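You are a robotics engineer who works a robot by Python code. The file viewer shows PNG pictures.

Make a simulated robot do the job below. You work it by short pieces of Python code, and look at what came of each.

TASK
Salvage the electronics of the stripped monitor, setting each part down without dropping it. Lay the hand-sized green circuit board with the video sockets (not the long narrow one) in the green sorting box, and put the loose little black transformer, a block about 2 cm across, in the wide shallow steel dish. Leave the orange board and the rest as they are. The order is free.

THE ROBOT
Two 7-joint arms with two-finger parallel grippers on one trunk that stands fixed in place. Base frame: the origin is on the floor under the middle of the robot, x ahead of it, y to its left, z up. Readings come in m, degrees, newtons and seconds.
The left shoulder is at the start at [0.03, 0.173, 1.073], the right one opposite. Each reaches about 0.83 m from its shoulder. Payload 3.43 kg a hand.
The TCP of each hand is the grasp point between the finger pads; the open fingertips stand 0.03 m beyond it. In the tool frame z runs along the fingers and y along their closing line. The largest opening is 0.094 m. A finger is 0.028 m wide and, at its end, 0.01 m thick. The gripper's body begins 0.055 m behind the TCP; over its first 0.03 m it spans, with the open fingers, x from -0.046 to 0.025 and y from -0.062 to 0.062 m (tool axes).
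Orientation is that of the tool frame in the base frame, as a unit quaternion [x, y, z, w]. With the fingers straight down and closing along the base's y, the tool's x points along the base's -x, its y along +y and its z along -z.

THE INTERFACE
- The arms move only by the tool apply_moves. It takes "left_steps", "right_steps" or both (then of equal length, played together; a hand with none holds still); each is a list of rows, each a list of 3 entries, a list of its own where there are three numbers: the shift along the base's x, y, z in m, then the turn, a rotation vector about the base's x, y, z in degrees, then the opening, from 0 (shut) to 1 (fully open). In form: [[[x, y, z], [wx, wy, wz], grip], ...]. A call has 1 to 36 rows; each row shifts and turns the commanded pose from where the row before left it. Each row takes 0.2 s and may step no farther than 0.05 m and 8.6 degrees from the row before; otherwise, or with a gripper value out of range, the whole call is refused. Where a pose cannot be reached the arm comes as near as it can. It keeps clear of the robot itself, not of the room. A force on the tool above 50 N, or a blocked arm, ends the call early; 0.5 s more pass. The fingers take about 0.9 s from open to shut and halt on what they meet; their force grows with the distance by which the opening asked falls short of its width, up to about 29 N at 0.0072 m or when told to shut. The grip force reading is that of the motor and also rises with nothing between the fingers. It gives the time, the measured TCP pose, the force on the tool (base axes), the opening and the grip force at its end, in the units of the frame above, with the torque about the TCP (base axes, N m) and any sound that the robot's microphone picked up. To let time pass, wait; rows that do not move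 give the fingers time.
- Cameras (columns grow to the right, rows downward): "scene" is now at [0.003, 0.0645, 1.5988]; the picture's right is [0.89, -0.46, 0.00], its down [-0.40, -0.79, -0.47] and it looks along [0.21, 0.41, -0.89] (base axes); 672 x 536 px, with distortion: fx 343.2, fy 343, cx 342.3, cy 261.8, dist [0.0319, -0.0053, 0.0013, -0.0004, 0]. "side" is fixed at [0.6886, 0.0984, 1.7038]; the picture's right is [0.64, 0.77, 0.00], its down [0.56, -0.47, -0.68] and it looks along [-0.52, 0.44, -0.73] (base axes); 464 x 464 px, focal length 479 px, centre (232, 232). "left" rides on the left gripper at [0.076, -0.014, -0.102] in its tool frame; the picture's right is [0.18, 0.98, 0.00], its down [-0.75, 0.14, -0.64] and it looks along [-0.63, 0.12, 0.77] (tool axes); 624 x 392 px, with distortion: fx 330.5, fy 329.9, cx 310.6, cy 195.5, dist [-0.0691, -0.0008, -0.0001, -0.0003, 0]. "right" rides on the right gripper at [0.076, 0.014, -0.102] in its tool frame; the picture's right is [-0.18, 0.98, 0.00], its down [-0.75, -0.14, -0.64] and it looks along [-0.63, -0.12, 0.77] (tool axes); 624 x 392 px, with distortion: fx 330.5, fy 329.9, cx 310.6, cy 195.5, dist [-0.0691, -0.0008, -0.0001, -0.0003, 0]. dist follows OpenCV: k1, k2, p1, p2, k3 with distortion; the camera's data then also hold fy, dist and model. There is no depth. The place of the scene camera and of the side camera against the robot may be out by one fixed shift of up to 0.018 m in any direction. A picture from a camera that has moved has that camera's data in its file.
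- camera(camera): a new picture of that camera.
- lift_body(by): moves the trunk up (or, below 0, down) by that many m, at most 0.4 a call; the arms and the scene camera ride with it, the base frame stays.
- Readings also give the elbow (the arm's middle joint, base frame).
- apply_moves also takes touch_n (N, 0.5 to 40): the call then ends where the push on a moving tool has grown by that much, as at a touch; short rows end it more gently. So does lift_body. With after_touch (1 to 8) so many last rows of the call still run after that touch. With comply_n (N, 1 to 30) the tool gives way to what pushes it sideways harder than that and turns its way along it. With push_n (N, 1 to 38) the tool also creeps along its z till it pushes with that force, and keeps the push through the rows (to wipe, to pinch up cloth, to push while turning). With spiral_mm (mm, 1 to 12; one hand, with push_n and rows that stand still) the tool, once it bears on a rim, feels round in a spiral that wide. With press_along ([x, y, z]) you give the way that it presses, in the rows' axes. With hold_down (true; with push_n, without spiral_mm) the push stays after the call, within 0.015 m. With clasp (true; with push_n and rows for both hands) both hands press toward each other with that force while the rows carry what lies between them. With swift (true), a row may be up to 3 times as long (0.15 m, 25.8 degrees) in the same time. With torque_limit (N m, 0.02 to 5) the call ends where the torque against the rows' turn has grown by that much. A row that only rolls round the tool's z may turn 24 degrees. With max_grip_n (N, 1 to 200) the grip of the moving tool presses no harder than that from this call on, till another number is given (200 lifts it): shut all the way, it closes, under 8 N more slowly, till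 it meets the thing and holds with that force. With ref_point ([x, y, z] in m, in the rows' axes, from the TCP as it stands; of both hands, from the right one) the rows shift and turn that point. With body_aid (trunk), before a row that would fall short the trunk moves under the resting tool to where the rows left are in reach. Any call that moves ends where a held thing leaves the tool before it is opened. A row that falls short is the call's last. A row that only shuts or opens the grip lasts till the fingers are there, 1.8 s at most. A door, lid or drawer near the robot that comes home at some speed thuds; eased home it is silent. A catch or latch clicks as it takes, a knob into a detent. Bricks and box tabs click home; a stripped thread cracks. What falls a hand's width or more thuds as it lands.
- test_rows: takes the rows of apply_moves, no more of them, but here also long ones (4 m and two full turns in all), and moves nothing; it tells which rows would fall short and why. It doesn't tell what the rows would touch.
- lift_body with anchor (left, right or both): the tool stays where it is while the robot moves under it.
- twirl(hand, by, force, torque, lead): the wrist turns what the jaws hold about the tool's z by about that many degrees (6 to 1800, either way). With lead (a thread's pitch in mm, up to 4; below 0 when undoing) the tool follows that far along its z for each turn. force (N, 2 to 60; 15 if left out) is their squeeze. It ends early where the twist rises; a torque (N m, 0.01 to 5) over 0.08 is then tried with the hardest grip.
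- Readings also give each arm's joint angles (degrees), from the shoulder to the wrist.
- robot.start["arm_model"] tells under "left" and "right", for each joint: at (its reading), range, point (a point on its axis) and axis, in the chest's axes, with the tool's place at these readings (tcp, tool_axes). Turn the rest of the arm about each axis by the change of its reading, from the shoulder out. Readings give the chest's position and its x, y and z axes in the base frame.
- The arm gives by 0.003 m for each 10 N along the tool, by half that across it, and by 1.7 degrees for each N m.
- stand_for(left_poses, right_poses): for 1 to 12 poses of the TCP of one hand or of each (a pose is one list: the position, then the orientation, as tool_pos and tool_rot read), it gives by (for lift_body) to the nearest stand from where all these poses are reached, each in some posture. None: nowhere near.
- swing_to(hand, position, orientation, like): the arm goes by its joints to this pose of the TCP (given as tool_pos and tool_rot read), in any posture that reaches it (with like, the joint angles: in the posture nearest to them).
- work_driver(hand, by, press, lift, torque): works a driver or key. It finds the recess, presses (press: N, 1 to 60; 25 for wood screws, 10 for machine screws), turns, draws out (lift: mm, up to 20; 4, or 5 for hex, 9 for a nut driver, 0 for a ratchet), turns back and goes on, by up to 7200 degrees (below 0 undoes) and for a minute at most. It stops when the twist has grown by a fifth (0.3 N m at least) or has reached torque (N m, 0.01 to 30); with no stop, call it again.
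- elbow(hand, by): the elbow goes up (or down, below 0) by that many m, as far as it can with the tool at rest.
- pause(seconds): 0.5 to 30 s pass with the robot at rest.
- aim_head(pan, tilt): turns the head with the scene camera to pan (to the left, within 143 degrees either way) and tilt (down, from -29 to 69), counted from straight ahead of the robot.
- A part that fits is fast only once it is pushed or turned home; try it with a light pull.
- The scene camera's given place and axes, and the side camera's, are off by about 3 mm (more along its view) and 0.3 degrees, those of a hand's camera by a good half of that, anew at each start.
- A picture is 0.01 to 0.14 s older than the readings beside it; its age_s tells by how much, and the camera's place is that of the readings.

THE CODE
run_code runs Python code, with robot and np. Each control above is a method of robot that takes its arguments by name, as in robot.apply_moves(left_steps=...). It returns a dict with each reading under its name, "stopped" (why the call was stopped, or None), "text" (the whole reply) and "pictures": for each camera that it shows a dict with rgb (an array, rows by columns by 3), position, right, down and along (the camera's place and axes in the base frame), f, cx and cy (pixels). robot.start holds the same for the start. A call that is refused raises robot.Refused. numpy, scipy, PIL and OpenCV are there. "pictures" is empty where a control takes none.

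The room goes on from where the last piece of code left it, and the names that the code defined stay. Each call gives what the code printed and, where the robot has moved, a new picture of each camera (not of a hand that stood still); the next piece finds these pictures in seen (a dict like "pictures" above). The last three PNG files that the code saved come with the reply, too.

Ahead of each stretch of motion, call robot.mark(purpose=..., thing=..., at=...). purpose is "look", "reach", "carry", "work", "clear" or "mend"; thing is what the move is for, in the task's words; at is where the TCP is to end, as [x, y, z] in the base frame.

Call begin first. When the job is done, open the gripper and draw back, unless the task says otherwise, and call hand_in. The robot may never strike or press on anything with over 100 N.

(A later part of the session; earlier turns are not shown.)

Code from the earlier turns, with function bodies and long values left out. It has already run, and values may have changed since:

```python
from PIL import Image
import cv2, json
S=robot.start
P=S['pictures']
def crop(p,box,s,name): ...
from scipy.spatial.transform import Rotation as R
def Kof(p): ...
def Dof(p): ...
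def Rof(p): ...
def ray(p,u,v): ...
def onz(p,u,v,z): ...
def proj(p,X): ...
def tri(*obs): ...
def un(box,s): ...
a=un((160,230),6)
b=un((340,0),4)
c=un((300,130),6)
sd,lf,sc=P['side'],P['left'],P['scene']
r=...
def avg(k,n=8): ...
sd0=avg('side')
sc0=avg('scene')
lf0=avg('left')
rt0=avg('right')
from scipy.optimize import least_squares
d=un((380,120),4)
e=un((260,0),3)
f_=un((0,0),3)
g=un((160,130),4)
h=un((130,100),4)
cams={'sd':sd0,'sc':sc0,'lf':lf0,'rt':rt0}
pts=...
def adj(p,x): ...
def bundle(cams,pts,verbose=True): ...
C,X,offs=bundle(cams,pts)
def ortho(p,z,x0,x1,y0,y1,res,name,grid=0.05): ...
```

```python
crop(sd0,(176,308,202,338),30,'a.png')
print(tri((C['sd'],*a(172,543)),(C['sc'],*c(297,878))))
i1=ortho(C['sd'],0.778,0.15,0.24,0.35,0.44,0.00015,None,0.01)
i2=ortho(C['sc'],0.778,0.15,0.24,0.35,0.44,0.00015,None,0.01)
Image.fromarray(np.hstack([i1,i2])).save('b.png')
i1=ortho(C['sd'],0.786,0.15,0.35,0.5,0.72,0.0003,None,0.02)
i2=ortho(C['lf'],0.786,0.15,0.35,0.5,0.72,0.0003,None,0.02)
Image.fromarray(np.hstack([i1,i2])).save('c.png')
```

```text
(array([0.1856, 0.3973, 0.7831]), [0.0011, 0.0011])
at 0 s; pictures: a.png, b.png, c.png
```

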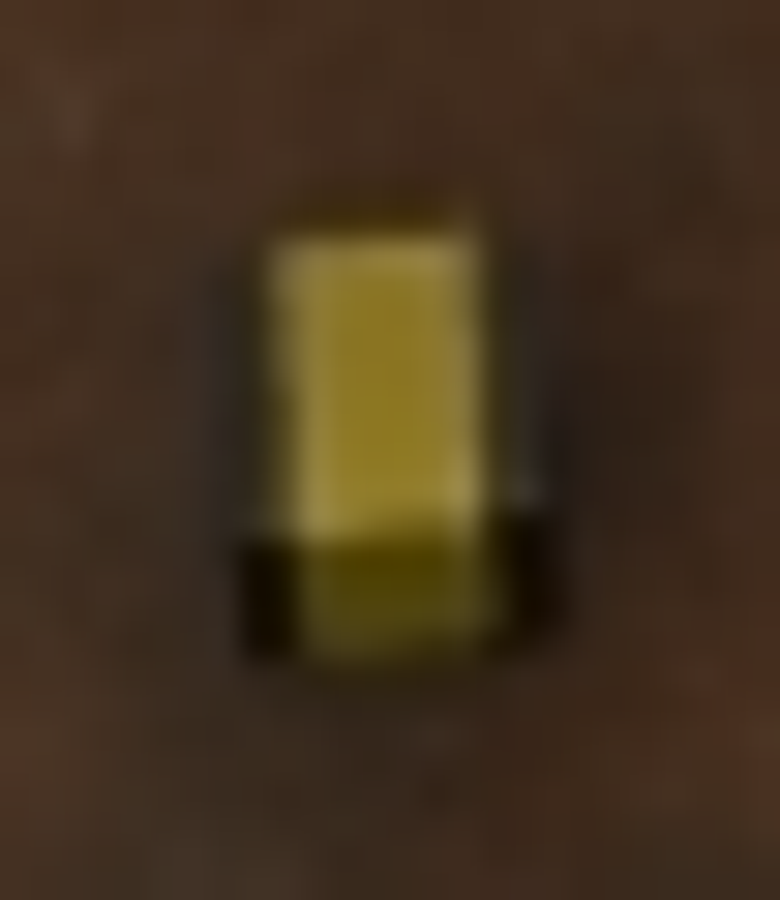

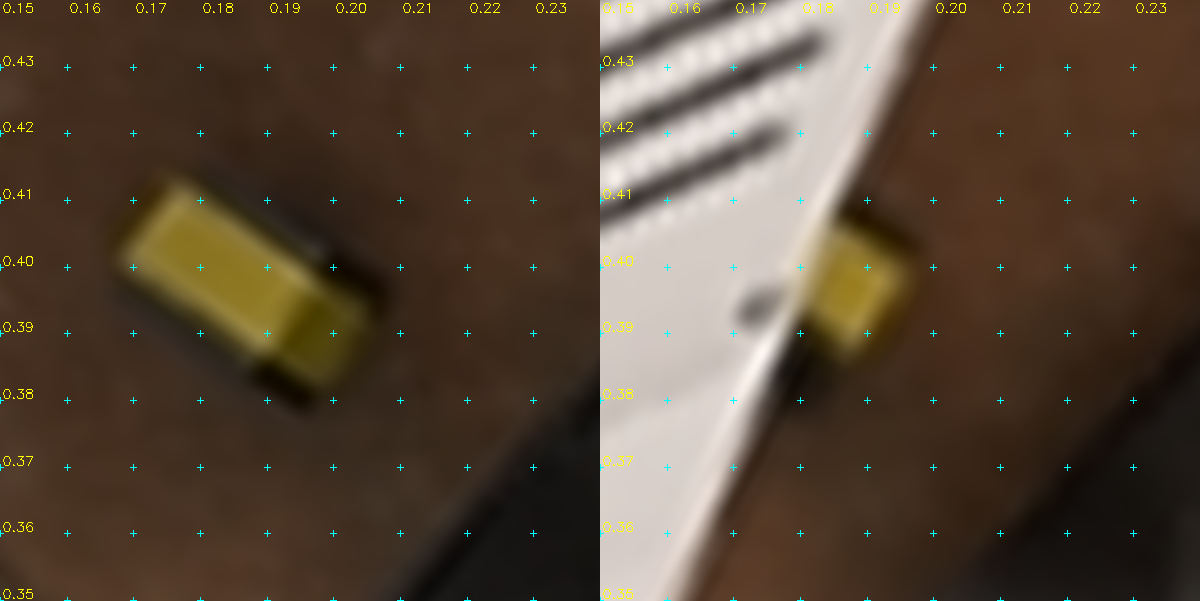

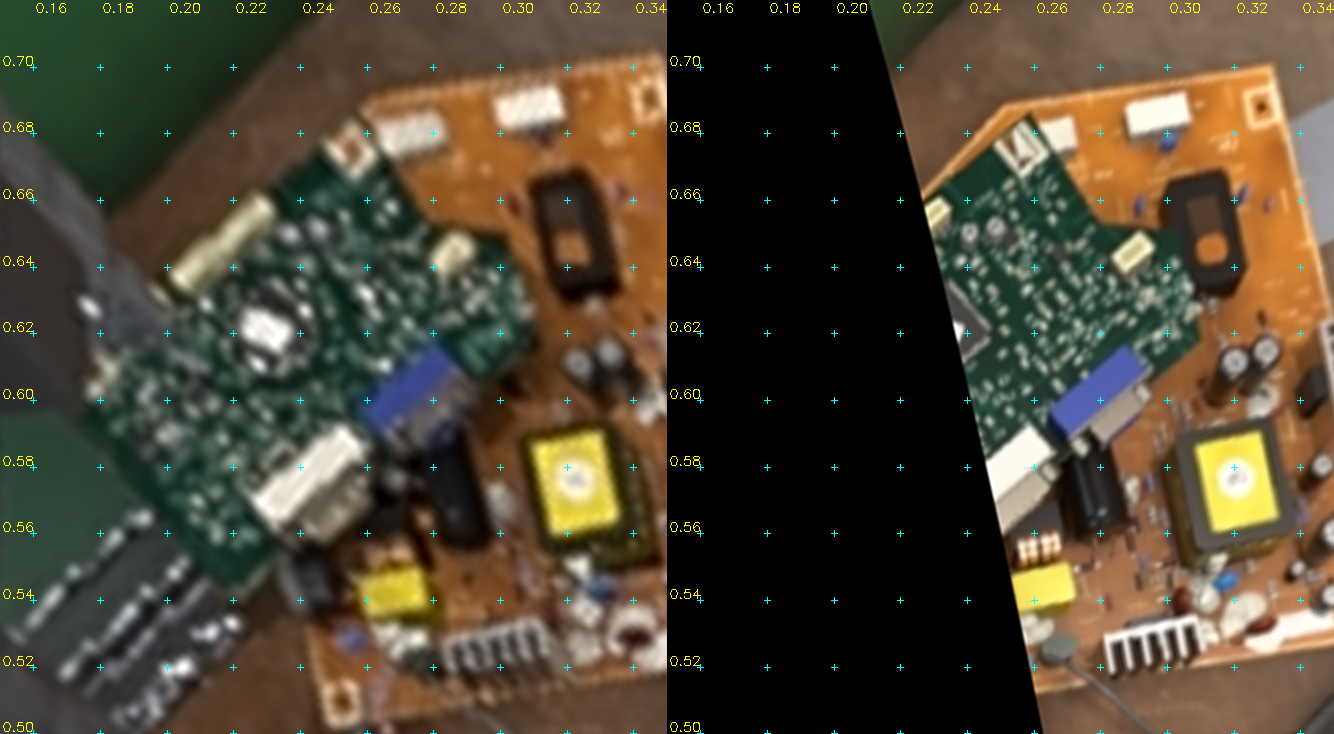

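```python
R0=R.from_quat([0,1,0,0])
def ori(yaw,tilt=0,side=0): return R.from_euler('z',yaw,degrees=True)*R.from_euler('y',-tilt,degrees=True)*R.from_euler('x',side,degrees=True)*R0
def pose(p,r): return [float(v) for v in list(p)+list(r.as_quat())]
for t in (10,15,20,25,30,35):
    r1=robot.stand_for(left_poses=[pose([0.445,0.708,0.793],ori(55,t))])
    r2=robot.stand_for(left_poses=[pose([0.178,0.39,0.79],ori(55,t))])
    r3=robot.stand_for(left_poses=[pose([0.178,0.39,0.79],ori(55,t)),pose([0.178,0.39,0.86],ori(55,t)),pose([0.445,0.708,0.793],ori(55,t))])
    print(t,r1['text'],'|',r2['text'],'|',r3['text'])
crop(sd0,(330,270,440,380),9,'a.png')
crop(lf0,(440,130,580,250),8,'b.png')
crop(sc0,(345,120,385,170),16,'c.png')
```

```text
10 by: None | by: 0.1 | by: None
15 by: None | by: 0.1 | by: None
20 by: None | by: 0.1 | by: None
25 by: -0.1 | by: 0.1 | by: None
30 by: -0.1 | by: 0.1 | by: None
35 by: -0.1 | by: 0.1 | by: None
at 0 s; pictures: scene, side, a.png, b.png, c.png
```

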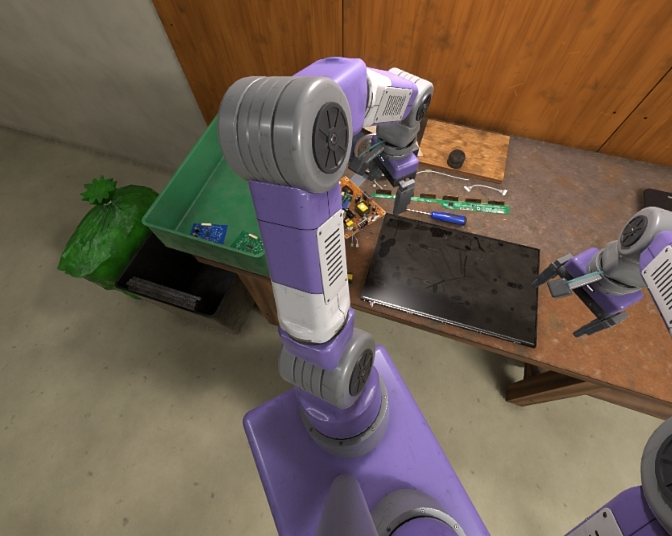

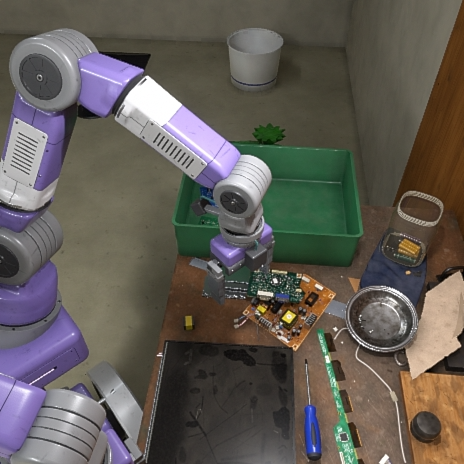

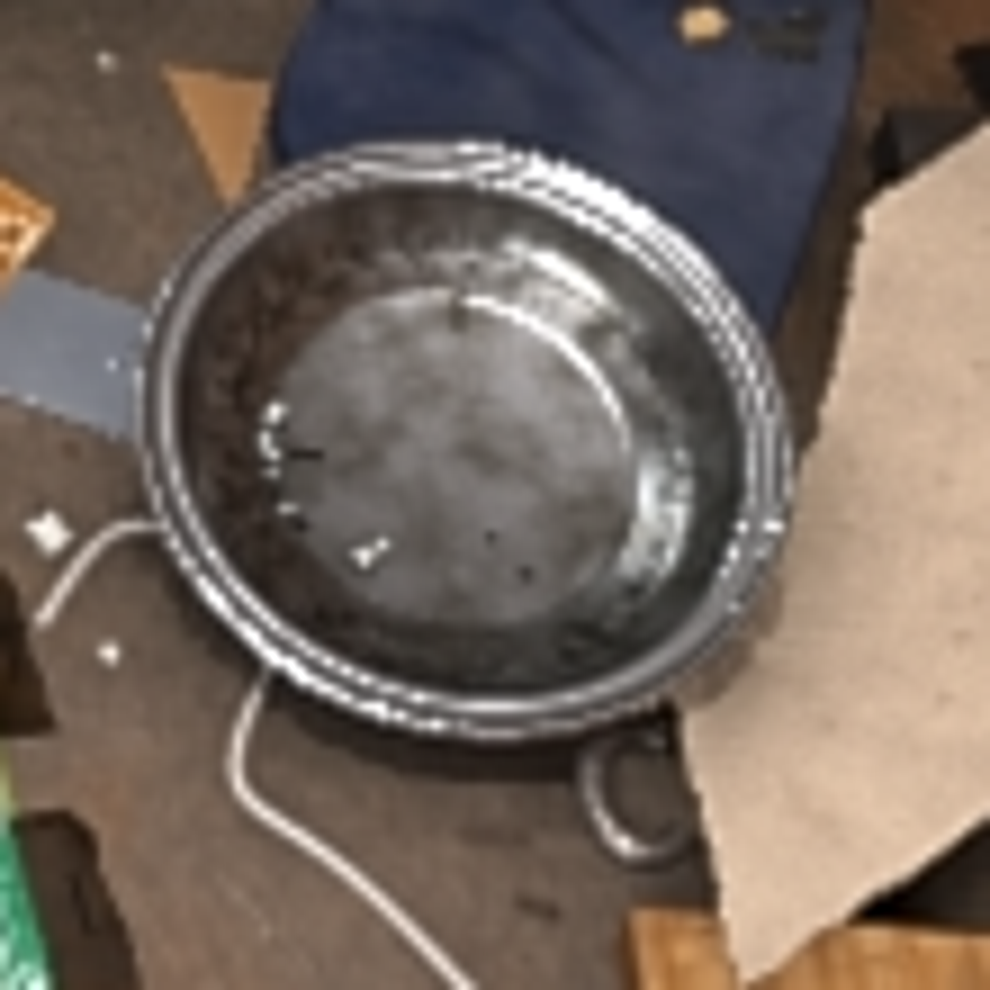

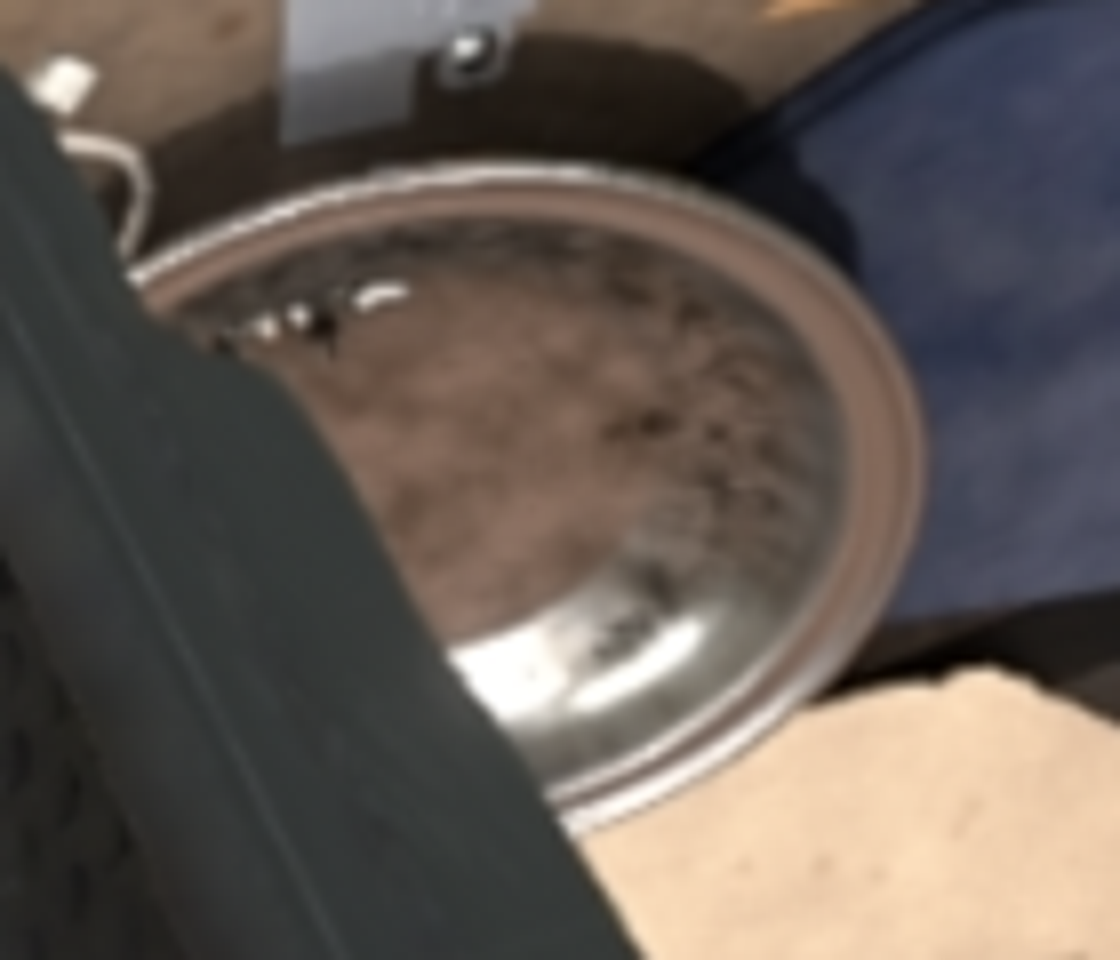

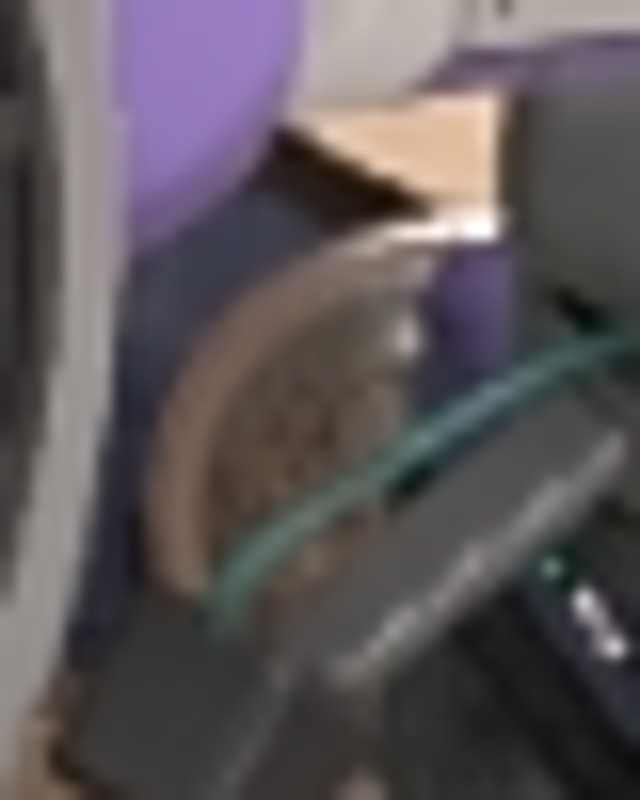

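```python
ua=un((330,270),9);ub=un((440,130),8);uc=un((345,120),16)
rim={'sd':[ua(*q) for q in [(137,420),(160,310),(240,202),(330,155),(440,142),(560,163),(660,220),(750,330),(793,470),(770,590),(680,697),(590,732),(490,742),(380,722),(270,672),(165,540)]],
'lf':[ub(*q) for q in [(130,272),(300,195),(520,160),(700,185),(830,262),(905,360),(928,465),(895,600),(800,712),(680,790),(580,834)]],
'sc':[uc(*q) for q in [(146,520),(170,400),(250,295),(350,232),(450,213)]]}
def circ(x,obs):
    cc=x[:3];n=np.array([x[3],x[4],1]);n/=np.linalg.norm(n);r=[]
    for k,L in obs.items():
        for uv in L:
            o,dd=ray(C[k],*uv);Q=o+dd*((cc-o)@n)/(dd@n);r.append(np.linalg.norm(Q-cc)-x[5])
    return np.array(r)
s=least_squares(circ,[0.46,0.72,0.8,0,0,0.08],args=(rim,));print(s.x,np.abs(s.fun).max(),s.fun.std())
dish=s.x
bot={'sd':[ua(*q) for q in [(280,380),(340,310),(430,288),(530,310),(600,370),(632,460),(610,560),(540,620),(450,625),(340,575),(280,490)]],
'lf':[ub(*q) for q in [(455,648),(540,615),(600,570),(635,520)]]}
s2=least_squares(lambda x:circ([*x[:3],dish[3],dish[4],x[3]],bot),[0.46,0.72,0.77,0.045]);print(s2.x,s2.fun.std())
AM=S['arm_model']['left']
def fk(q,pts=False):
    T=np.eye(4);out=[]
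    for i in range(7):
        p=np.array(AM['point'][i]);ax=np.array(AM['axis'][i]);ax=ax/np.linalg.norm(ax)
        out.append(T[:3,:3]@p+T[:3,3])
        Rr=R.from_rotvec(ax*np.radians(q[i]-AM['at'][i])).as_matrix()
        M=np.eye(4);M[:3,:3]=Rr;M[:3,3]=p-Rr@p;T=T@M
    r=(T[:3,:3]@np.array(AM['tcp'])+T[:3,3],R.from_matrix(T[:3,:3]@np.array(AM['tool_axes']).T))
    return r+(out,) if pts else r
def ik(p,r,cz,q0):
    lo,hi=np.array(AM['range']).T
    def res(q):
        a_,b_=fk(q);return np.r_[(a_+[0,0,cz]-p)*1000,np.degrees((b_*r.inv()).as_rotvec())*3,(q-q0)*0.003]
    s=least_squares(res,np.clip(q0,lo+1,hi-1),bounds=(lo,hi));return s.x.round(0),round(float(np.linalg.norm(s.fun[:6])),1)
q0=np.array(AM['at'])
for t in (0,10,20,30):
  for cz in(1.03,1.073,1.13,1.173):
    print('pick',t,cz,ik([0.178,0.39,0.79],ori(55,t),cz,q0))
for t in (20,25,30,35,40):
  for cz in(0.97,1.03,1.073):
    print('dish',t,cz,ik([0.445,0.708,0.80],ori(55,t),cz,q0))
```

```text
[ 0.4589  0.7253  0.7951  0.0644 -0.2141  0.0782] 0.002194130741982714 0.0009303499813414469
[0.4563 0.7326 0.774  0.0445] 0.0009674906086330207
pick 0 1.03 (array([ 21.,  18., -38., 143.,  -3.,   6.,   2.]), 0.0)
pick 0 1.073 (array([ 34.,  26., -25., 141.,   5.,  -2.,  -6.]), 0.0)
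pick 0 1.13 (array([ 44.,  38., -16., 137.,   6., -10.,  -7.]), 0.0)
pick 0 1.173 (array([ 48.,  46., -13., 132.,   6., -14.,  -7.]), 0.0)
pick 10 1.03 (array([114.,  30.,  66., 147.,  77., -38., -88.]), 10.1)
pick 10 1.073 (array([ 97.,  32.,  43., 147.,  55., -35., -67.]), 3.1)
pick 10 1.13 (array([ 48.,  39., -12., 143.,   5., -28.,  -8.]), 0.0)
pick 10 1.173 (array([ 52.,  48., -10., 138.,   4., -32.,  -7.]), 0.0)
pick 20 1.03 (array([123.,  52.,  81., 147.,  71., -61., -91.]), 32.5)
pick 20 1.073 (array([122.,  67.,  74., 147.,  55., -70., -90.]), 24.3)
pick 20 1.13 (array([100.,  52.,  39., 147.,  27., -56., -55.]), 2.6)
pick 20 1.173 (array([ 55.,  52.,  -8., 142.,   3., -51.,  -7.]), 0.0)
pick 30 1.03 (array([124.,  63.,  84., 147.,  63., -70., -93.]), 54.5)
pick 30 1.073 (array([124.,  77.,  75., 147.,  45., -76., -94.]), 44.4)
pick 30 1.13 (array([126.,  86.,  59., 147.,  18., -78., -90.]), 16.5)
pick 30 1.173 (array([ 59.,  58.,  -6., 144.,   1., -69.,  -8.]), 0.0)
dish 20 0.97 (array([ 47.,  53.,  -7.,  40., -10.,  52.,   7.]), 0.0)
dish 20 1.03 (array([48., 59., -7., 39., -9., 46.,  7.]), 0.0)
dish 20 1.073 (array([50., 65., -7., 36., -9., 44.,  7.]), 0.0)
dish 25 0.97 (array([ 45.,  49., -10.,  51.,  -9.,  40.,   8.]), 0.0)
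dish 25 1.03 (array([ 47.,  55., -11.,  50.,  -8.,  35.,   8.]), 0.0)
dish 25 1.073 (array([ 48.,  60., -11.,  47.,  -8.,  32.,   8.]), 0.0)
dish 30 0.97 (array([ 43.,  46., -14.,  59.,  -8.,  30.,   8.]), 0.0)
dish 30 1.03 (array([ 44.,  52., -14.,  58.,  -6.,  25.,   8.]), 0.0)
dish 30 1.073 (array([ 46.,  58., -14.,  55.,  -5.,  22.,   7.]), 0.0)
dish 35 0.97 (array([ 40.,  44., -18.,  66.,  -6.,  21.,   8.]), 0.0)
dish 35 1.03 (array([ 42.,  51., -18.,  64.,  -2.,  15.,   6.]), 0.0)
dish 35 1.073 (array([ 43.,  56., -18.,  62.,  -1.,  12.,   5.]), 0.0)
dish 40 0.97 (array([ 37.,  43., -22.,  71.,  -1.,  12.,   6.]), 0.0)
dish 40 1.03 (array([ 40.,  50., -21.,  70.,   3.,   6.,   2.]), 0.0)
dish 40 1.073 (array([ 42.,  56., -20.,  67.,   5.,   3.,   1.]), 0.0)
at 0 s; pictures: none, as the robot has not moved
```

```python
cur={'p':np.array(S['left_tool_pos']),'r':R.from_quat(S['left_tool_rot']),'g':1.0}
def longrows(wps):
    p,r=cur['p'],cur['r'];rows=[]
    for q,s_,g_ in wps:
        rows.append([[float(v) for v in np.array(q)-p],[float(v) for v in np.degrees((s_*r.inv()).as_rotvec())],g_]);p,r=np.array(q),s_
    return rows
nd=np.array([dish[3],dish[4],1]);nd/=np.linalg.norm(nd)
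ax=np.cross([0,0,1],nd);Rd=R.from_rotvec(ax/np.linalg.norm(ax)*np.arccos(nd[2]))
blk=np.array([0.184,0.398,0.756])
for t in (0,5,8,10,12,15,20):
    rp=ori(55,t);z=rp.apply([0,0,1]);pp=blk+[0,0,0.010]-z*0.025
    rd=Rd*rp;pd=np.array([0.448,0.720,0.772])+Rd.apply(pp-blk)
    w=[(pp-z*0.08,rp,.6),(pp,rp,.6),(pp+[0,0,0.08],rp,0),(pd+[-0.02,-0.03,0.07],rd,0),(pd,rd,0)]
    print(t,pp,pd,robot.test_rows(left_steps=longrows(w))['text'])
```

```text
0 [0.184 0.398 0.791] [0.4502 0.7127 0.8062] left hand would fall short: row 5 (row 5: the arm is stretched; short by 0.074 m and 0.0 degrees; no clear posture reaches the last pose from here; it does with the tool turned by [24.0, -17.0, -5.0] degrees about the base axes; with body_aid the robot looks for a place from which the rows are in reach)
5 [0.1828 0.3962 0.7909] [0.4489 0.711  0.8058] left hand would fall short: row 5 (row 5: the arm is stretched; short by 0.034 m and 0.0 degrees; no clear posture reaches the last pose from here; it does with the tool turned by [24.0, -17.0, -5.0] degrees about the base axes; with body_aid the robot looks for a place from which the rows are in reach)
8 [0.182  0.3951 0.7908] [0.4482 0.7099 0.8054] left hand would fall short: row 1, 2, 3, 5 (row 1: joint 4 at its end (1 is at the shoulder); short by 0.024 m and 6.0 degrees; no clear posture reaches the last pose from here; it does with the tool turned by [24.0, -17.0, -5.0] degrees about the base axes; with body_aid the robot looks for a place from which the rows are in reach)
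10 [0.1815 0.3944 0.7906] [0.4477 0.7093 0.8052] left hand would fall short: row 1, 2, 3 (row 1: joint 4 at its end (1 is at the shoulder); short by 0.037 m and 10.0 degrees; another posture of the arm reaches the last pose; with body_aid the robot looks for a place from which the rows are in reach)
12 [0.181  0.3937 0.7905] [0.4472 0.7086 0.8049] left hand would fall short: row 1, 2, 3 (row 1: joint 4 at its end (1 is at the shoulder); short by 0.048 m and 12.0 degrees; another posture of the arm reaches the last pose; with body_aid the robot looks for a place from which the rows are in reach)
15 [0.1803 0.3927 0.7901] [0.4464 0.7077 0.8045] left hand would fall short: row 1, 2, 3 (row 1: joint 4 at its end (1 is at the shoulder); short by 0.062 m and 16.0 degrees; another posture of the arm reaches the last pose; with body_aid the robot looks for a place from which the rows are in reach)
20 [0.1791 0.391  0.7895] [0.4452 0.7061 0.8035] left hand would fall short: row 1, 2, 3, 4 (row 1: joint 4 at its end (1 is at the shoulder); short by 0.082 m and 21.0 degrees; another posture of the arm reaches the last pose; with body_aid the robot looks for a place from which the rows are in reach)
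at 0 s; pictures: scene, side
```

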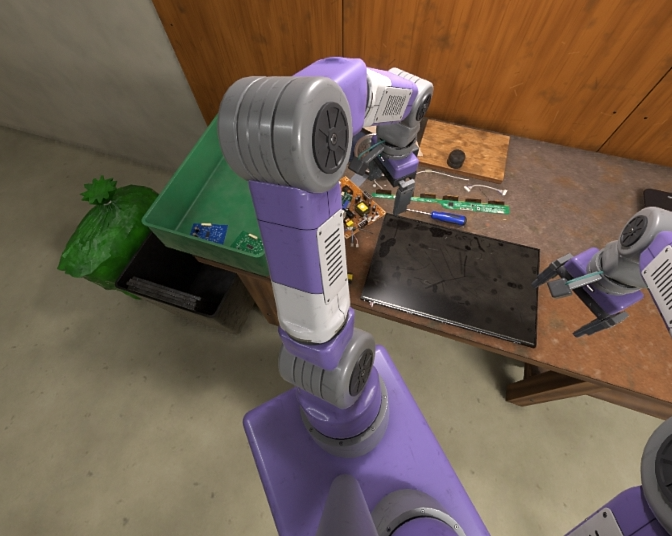

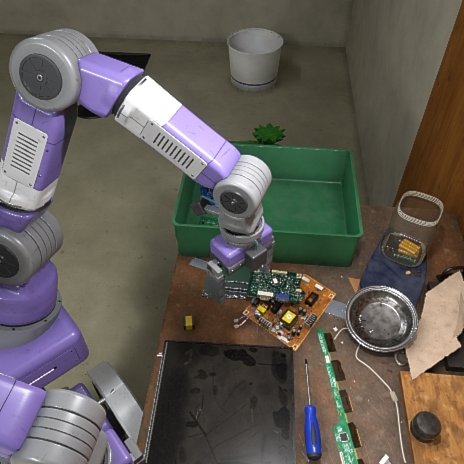

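```python
from scipy.spatial.transform import Slerp
from scipy.interpolate import PchipInterpolator
def plan(wps,vmax=0.04,wmax=7.0,nmin=2):
    ps=[cur['p']]+[np.array(w[0],float) for w in wps];rs=[cur['r']]+[w[1] for w in wps];gs=[cur['g']]+[w[2] for w in wps]
    L=[max(np.linalg.norm(ps[i+1]-ps[i])/vmax,np.degrees((rs[i+1]*rs[i].inv()).magnitude())/wmax,1e-3) for i in range(len(wps))]
    T=np.r_[0,np.cumsum(L)];fp=PchipInterpolator(T,np.array(ps));fr=Slerp(T,R.concatenate(rs))
    n=max(nmin,int(np.ceil(T[-1])))
    while True:
        w=np.minimum(1,np.minimum(np.arange(n)+1,n-np.arange(n))/2.5);t=np.clip(np.r_[0,np.cumsum(w)]/w.sum()*T[-1],0,T[-1])
        Pp=fp(t);Rr=fr(t);G=np.interp(t,T,gs)
        dp=np.diff(Pp,axis=0);dr=np.degrees((Rr[1:]*Rr[:-1].inv()).as_rotvec())
        if np.linalg.norm(dp,axis=1).max()<=min(vmax*1.15,0.049) and np.linalg.norm(dr,axis=1).max()<=min(wmax*1.15,8.5):break
        n+=1
    return [[[float(v) for v in dp[i]],[float(v) for v in dr[i]],float(G[i+1])] for i in range(n)]
def show(r):
    print('stopped',r['stopped'])
    print('\n'.join(l for l in r['text'].split('\n') if not l.startswith(('right_','chest axes','head'))))
def go(wps,vmax=0.04,wmax=7.0,nmin=2,**kw):
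    rows=plan(wps,vmax,wmax,nmin)
    t=robot.test_rows(left_steps=rows)['text'];print(len(rows),'rows:',t)
    if 'fall short' in t: raise Exception('short')
    r=robot.apply_moves(left_steps=rows,**kw);upd(r,rows[-1][2]);show(r);return r
def upd(r,g_=None):
    cur['p']=np.array(r['left_tool_pos']);cur['r']=R.from_quat(r['left_tool_rot'])
    if g_ is not None:cur['g']=g_
hp=np.array([0.186,0.401,0.86])
print(robot.test_rows(left_steps=plan([(hp,ori(55,2),0.58)]))['text'])
robot.mark(purpose='reach',thing='little black transformer',at=[0.183,0.397,0.791])
r=go([(hp,ori(55,2),0.58)])
```

```text
every row is in reach
9 rows: every row is in reach
stopped None
clock: 2.6
left_tool_pos: [0.1866, 0.401, 0.8589]
left_tool_rot: [-0.463, 0.886, 0.008, 0.012]
left_ft_force: [-0.1, 0.1, 0.0]
left_wrist_torque: [0.03, 0.01, -0.01]
left_width: 0.0539
left_gripper_force: 0.2
left_joint angles: [37.2, 10.1, -17.9, 141.9, -39.8, 13.5, 38.4]
left_elbow: [0.0948, 0.3372, 1.3453]
left joints allow a turn about the tool's z of: [230.0, -240.0]
trunk travel left (down, up): [-0.19, 0.22]
chest position: [-0.0003, -0.0004, 1.0731]
at 3 s; pictures: scene, left, side
```

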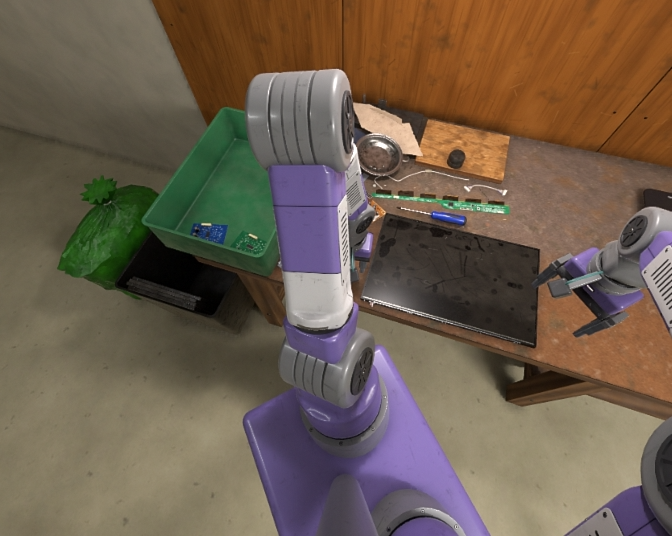

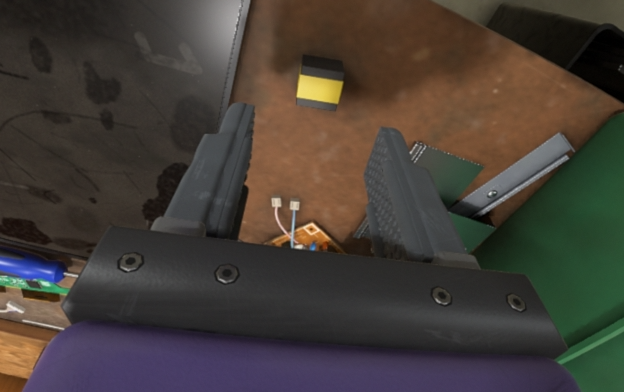

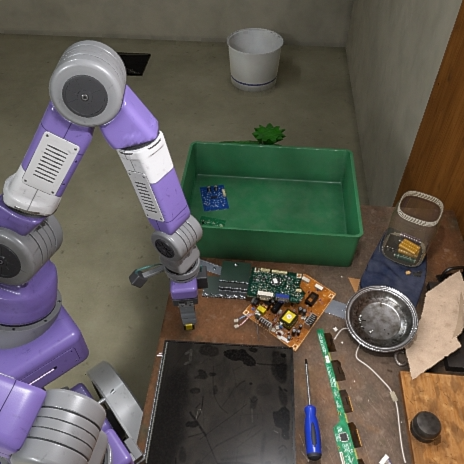

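```python
Rtool0=R.from_quat(S['left_tool_rot'])
def fixl(p):
    # carry the fitted mount error along with the camera
    M=Rof(p).T@Rof(lf0)
    return adj(p,np.r_[M@offs['lf'][:3],M@offs['lf'][3:]])
lf1r=avg('left');lf1=fixl(lf1r);sd1=adj(avg('side'),offs['sd']);sc1=adj(avg('scene'),offs['sc'])
crop(lf1,(280,45,360,125),10,'a.png')
i1=ortho(lf1,0.774,0.14,0.23,0.35,0.44,0.00015,None,0.01)
i2=ortho(lf1,0.756,0.14,0.23,0.35,0.44,0.00015,None,0.01)
Image.fromarray(np.hstack([i1,i2])).save('b.png')
crop(sd1,(190,245,345,360),8,'c.png')
```

```text
at 3 s; pictures: a.png, b.png, c.png
```

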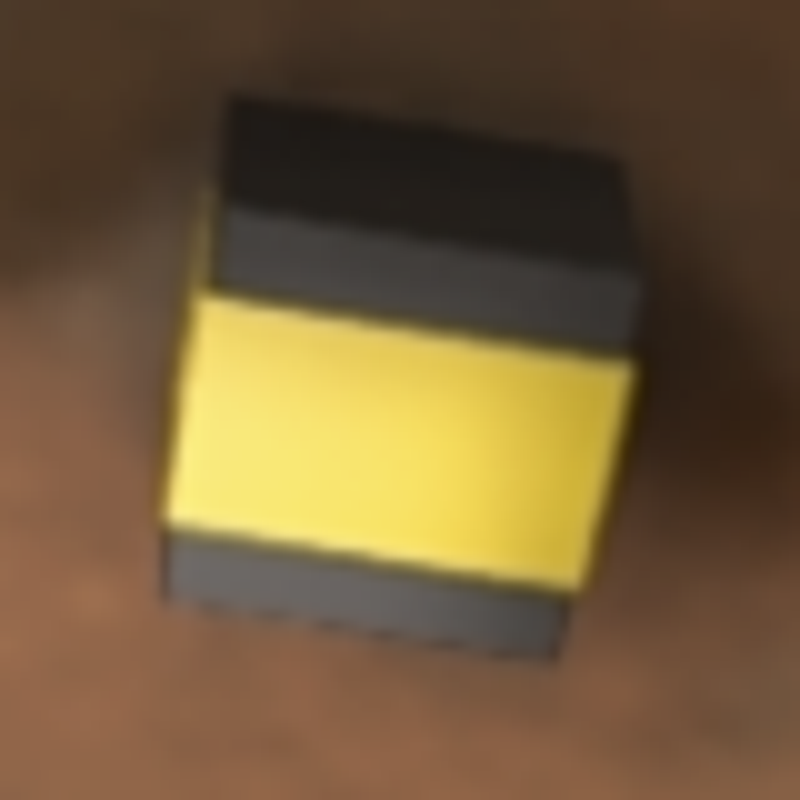

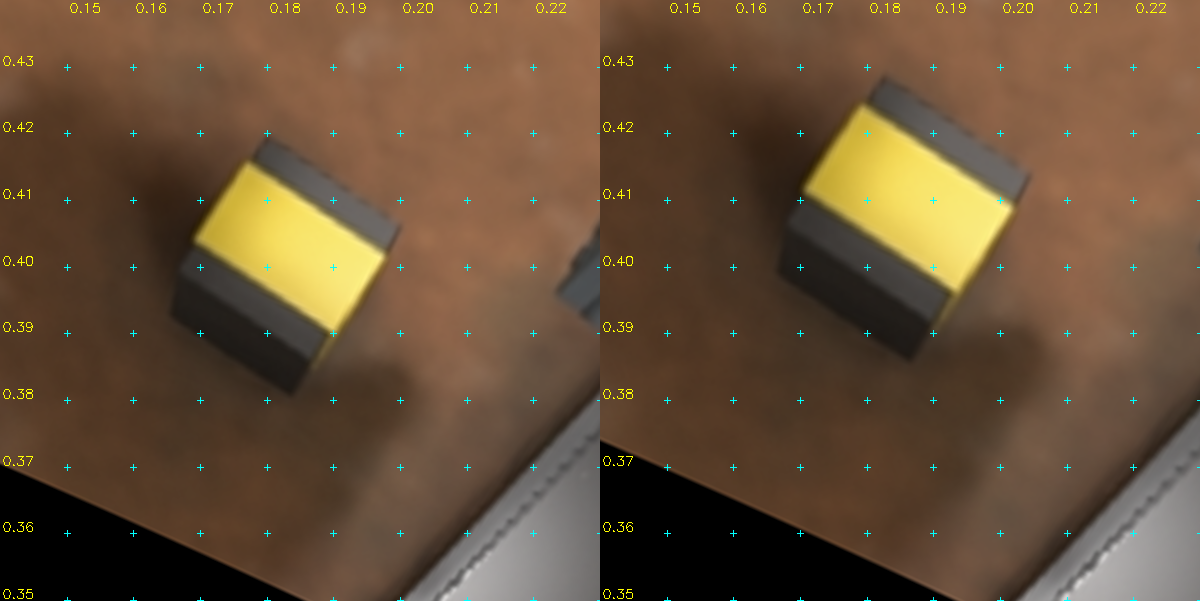

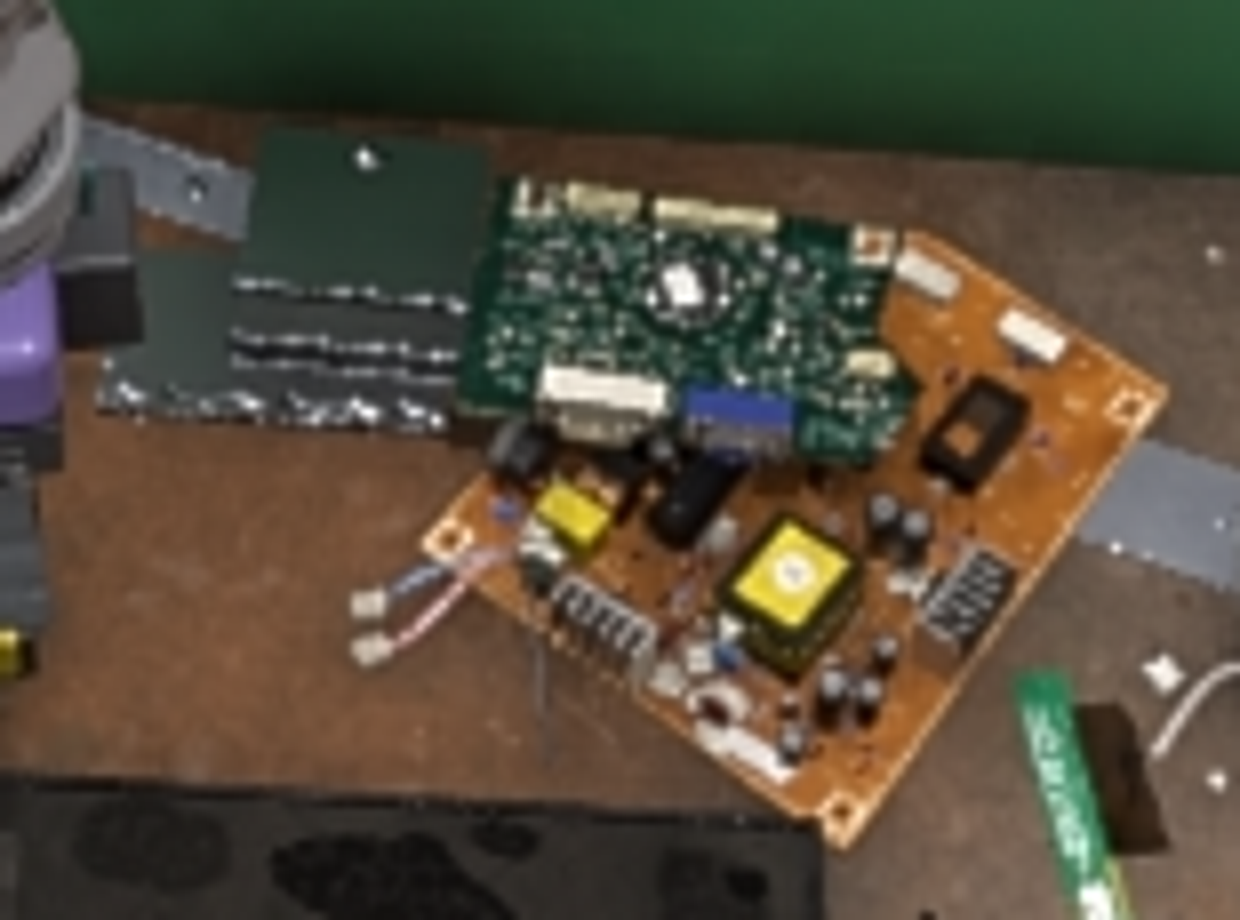

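```python
blk=np.array([0.183,0.402,0.756])
rp=ori(56.5,5);z=rp.apply([0,0,1]);pp=blk+[0,0,0.010]-z*0.0255
robot.mark(purpose='reach',thing='little black transformer',at=[float(v) for v in pp])
r=go([(pp,rp,0.5)],vmax=0.02)
if r['stopped'] is None and abs(r['left_ft_force'][2])<4:
    r=robot.apply_moves(left_steps=[[[0,0,0],[0,0,0],0.0]],max_grip_n=15);upd(r,0.0);show(r)
```

```text
4 rows: every row is in reach
stopped None
clock: 3.8
left_tool_pos: [0.182, 0.3998, 0.7921]
left_tool_rot: [-0.473, 0.88, 0.021, 0.041]
left_ft_force: [0.0, 0.1, 0.4]
left_wrist_torque: [0.01, -0.01, 0.0]
left_width: 0.0482
left_gripper_force: 0.1
left_joint angles: [17.9, 31.7, -44.8, 142.8, -48.9, -13.7, 52.3]
left_elbow: [0.2041, 0.3403, 1.2892]
left joints allow a turn about the tool's z of: [270.0, -250.0]
trunk travel left (down, up): [-0.19, 0.22]
chest position: [0.0004, 0.0005, 1.073]
stopped None
clock: 5.6
left_tool_pos: [0.1818, 0.4, 0.7922]
left_tool_rot: [-0.473, 0.88, 0.02, 0.042]
left_ft_force: [-0.1, -0.9, -0.3]
left_mean force: [0.03, 0.04, 0.01]
left_wrist_torque: [0.0, -0.01, -0.05]
left_width: 0.0234
left_gripper_force: 12.8
left_joint angles: [17.9, 31.7, -44.8, 142.9, -48.8, -13.7, 52.1]
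left_elbow: [0.2041, 0.3403, 1.2892]
left joints allow a turn about the tool's z of: [270.0, -250.0]
trunk travel left (down, up): [-0.19, 0.22]
chest position: [0.0001, 0.0007, 1.073]
at 6 s; pictures: scene, left, side
```

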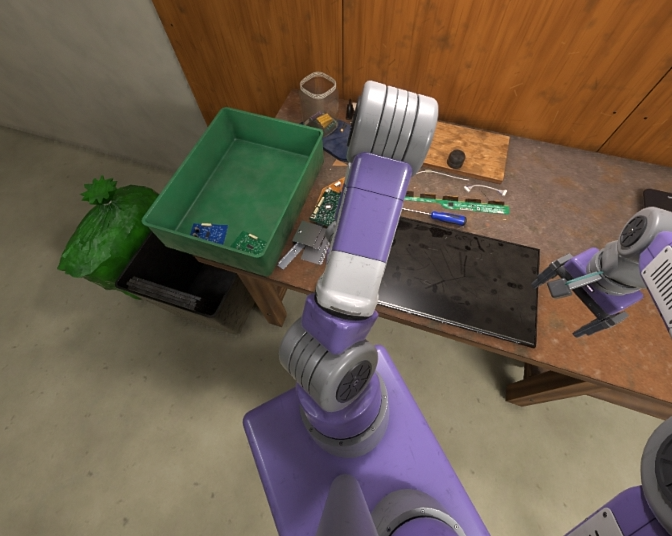

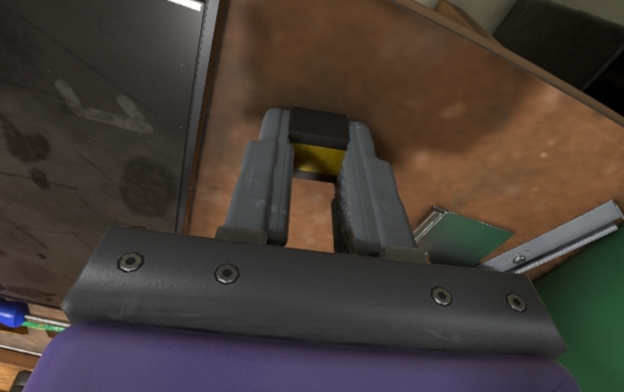

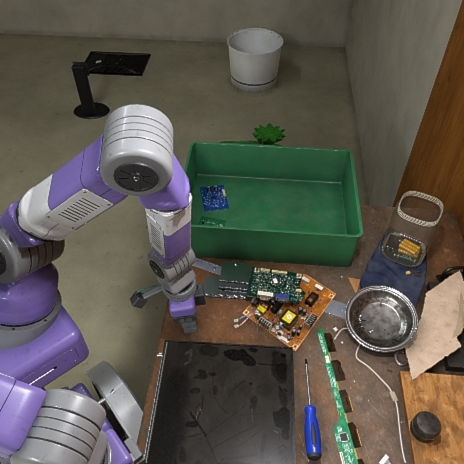

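```python
sc2=adj(avg('scene'),offs['sc']);sd2=adj(avg('side'),offs['sd']);lf2=fixl(avg('left'))
grasp_p=cur['p'].copy();grasp_r=cur['r']
def overlay(p,box,s,name,curves):
    im=Image.fromarray(np.asarray(p['rgb']).astype(np.uint8)).crop(box);im=np.array(im.resize((im.width*s,im.height*s),Image.BICUBIC))
    for cv_ in curves:
        for u,v in proj(p,cv_): cv2.circle(im,(int((u+.5-box[0])*s),int((v+.5-box[1])*s)),2,(255,0,0),-1)
    Image.fromarray(im).save(name)
th=np.linspace(0,2*np.pi,40);ring=Rd.apply(np.c_[np.cos(th),np.sin(th),0*th])
dc=s2.x[:3]
overlay(sc1,(345,120,420,190),12,'a.png',[dish[:3]+ring*dish[5],dc+ring*s2.x[3]])
crop(sc2,(270,170,360,280),10,'b.png')
spot=dc+Rd.apply([-0.008,-0.012,0])
for ex in (0,2,4,6):
    rd=Rd*ori(56.5,5+ex);pd=spot+rd.apply(grasp_r.inv().apply(grasp_p-blk))
    w=[(np.array([0.21,0.435,0.86]),ori(56.5,4),0),(np.array([0.33,0.57,0.89]),Rd*ori(56.5,2,0),0),(pd+[-0.008,-0.015,0.06],rd,0),(pd-[0,0,0.008],rd,0)]
    print(ex,pd,rd.apply([0,0,1]),robot.test_rows(left_steps=plan(w))['text'])
```

```text
0 [0.4495 0.7114 0.807 ] [-0.0141  0.2795 -0.96  ] left hand would fall short: row 13, 14 (row 13: the arm is stretched; short by 0.012 m and 0.0 degrees; no clear posture reaches the last pose from here; it does with the tool turned by [25.0, -16.0, -5.0] degrees about the base axes; with body_aid the robot looks for a place from which the rows are in reach)
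2 [0.4488 0.7104 0.8068] [ 0.0054  0.3072 -0.9516] left hand would fall short: row 14, 15 (row 14: the arm is stretched; short by 0.027 m and 0.0 degrees; no clear posture reaches the last pose from here; it does with the tool turned by [25.0, -16.0, -5.0] degrees about the base axes; with body_aid the robot looks for a place from which the rows are in reach)
4 [0.4481 0.7094 0.8064] [ 0.0249  0.3345 -0.9421] left hand would fall short: row 15 (row 15: the arm is stretched; short by 0.019 m and 0.0 degrees; the last pose is in reach with the trunk moved by -0.05 m; with body_aid the robot looks for a place from which the rows are in reach)
6 [0.4474 0.7084 0.8061] [ 0.0444  0.3614 -0.9314] every row is in reach
at 6 s; pictures: scene, side, a.png, b.png
```

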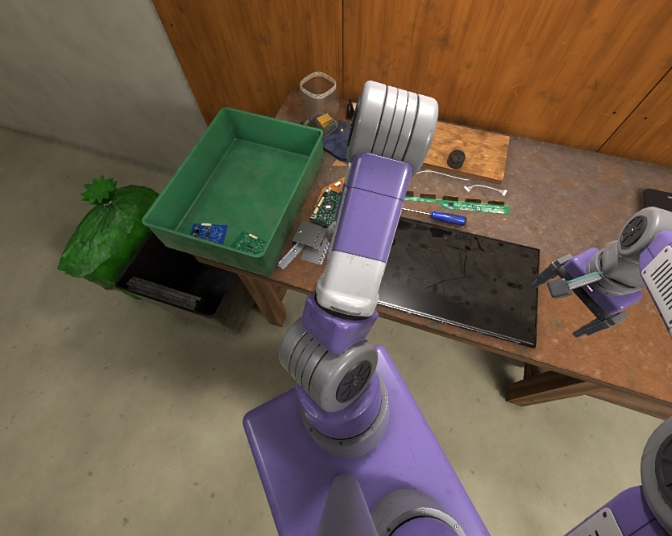

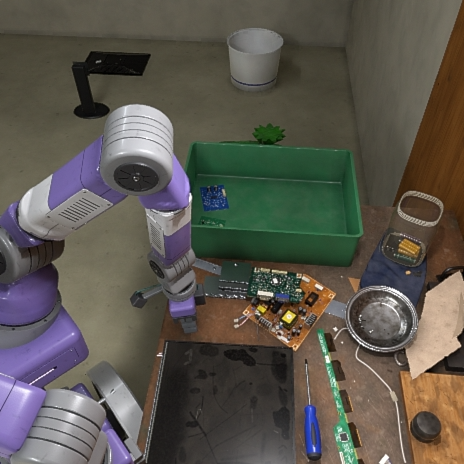

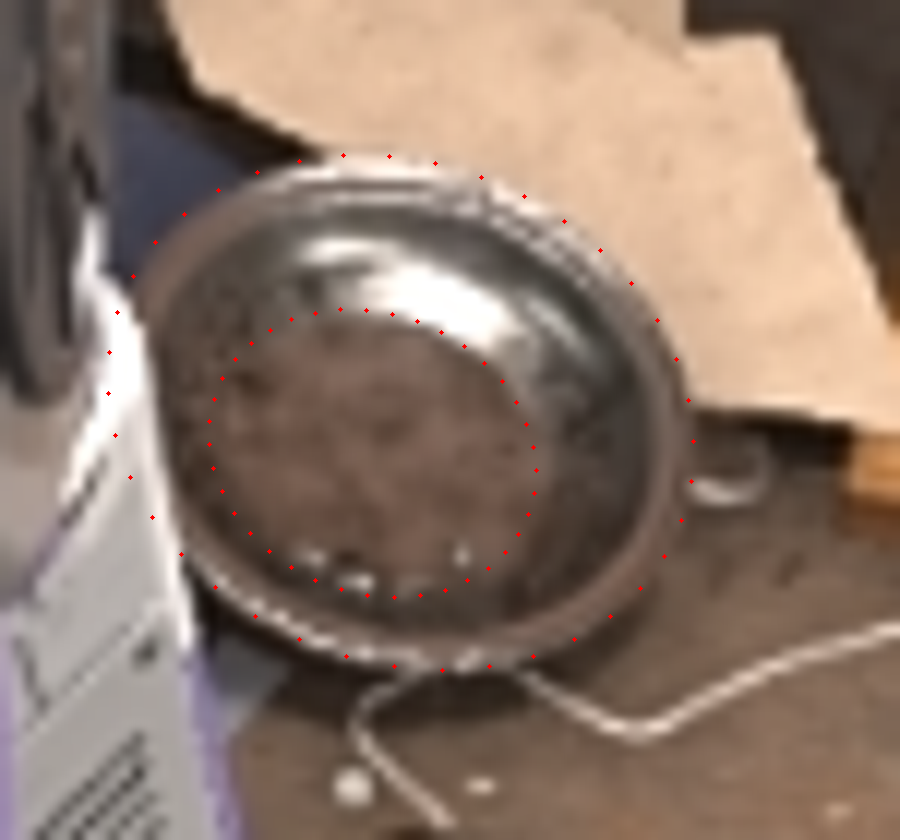

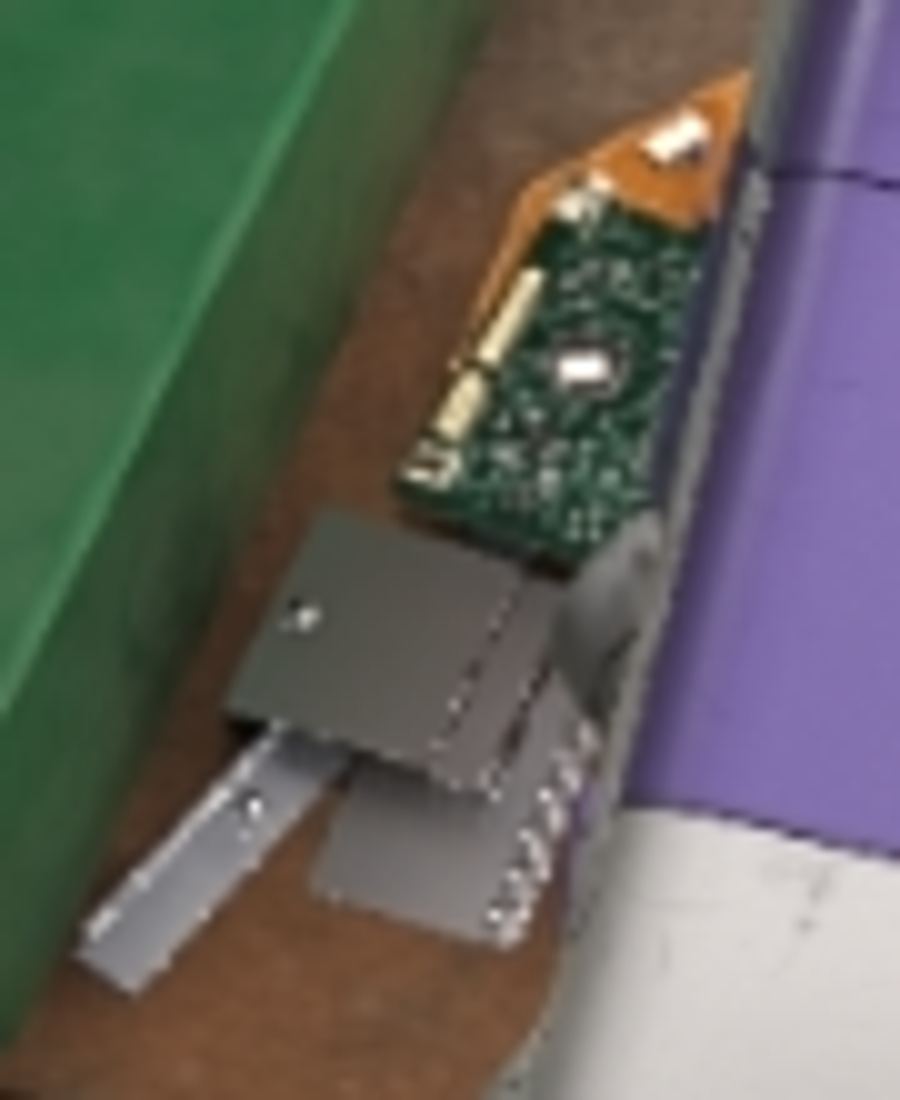

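```python
rd=Rd*ori(56.5,12);pd=spot+rd.apply(grasp_r.inv().apply(grasp_p-blk))+nd*0.0013
w=[(np.array([0.198,0.422,0.855]),ori(56.5,3),0),(np.array([0.33,0.57,0.895]),Rd*ori(56.5,2,0),0),(pd+[-0.006,-0.018,0.06],rd,0),(pd+nd*0.022,rd,0)]
robot.mark(purpose='carry',thing='little black transformer',at=[float(v) for v in pd])
r=go(w,vmax=0.035)
```

```text
16 rows: every row is in reach
stopped None
clock: 9.3
left_tool_pos: [0.448, 0.7031, 0.8283]
left_tool_rot: [-0.456, 0.869, 0.159, 0.109]
left_ft_force: [-0.7, 0.2, 0.4]
left_wrist_torque: [0.02, 0.0, -0.02]
left_width: 0.0234
left_gripper_force: 13.5
left_joint angles: [47.2, 63.6, -0.9, 34.9, -31.6, 51.0, 21.0]
left_elbow: [0.2356, 0.4212, 1.1009]
left joints allow a turn about the tool's z of: [200.0, -160.0]
trunk travel left (down, up): [-0.19, 0.22]
chest position: [0.0001, 0.0006, 1.073]
at 9 s; pictures: scene, left, side
```

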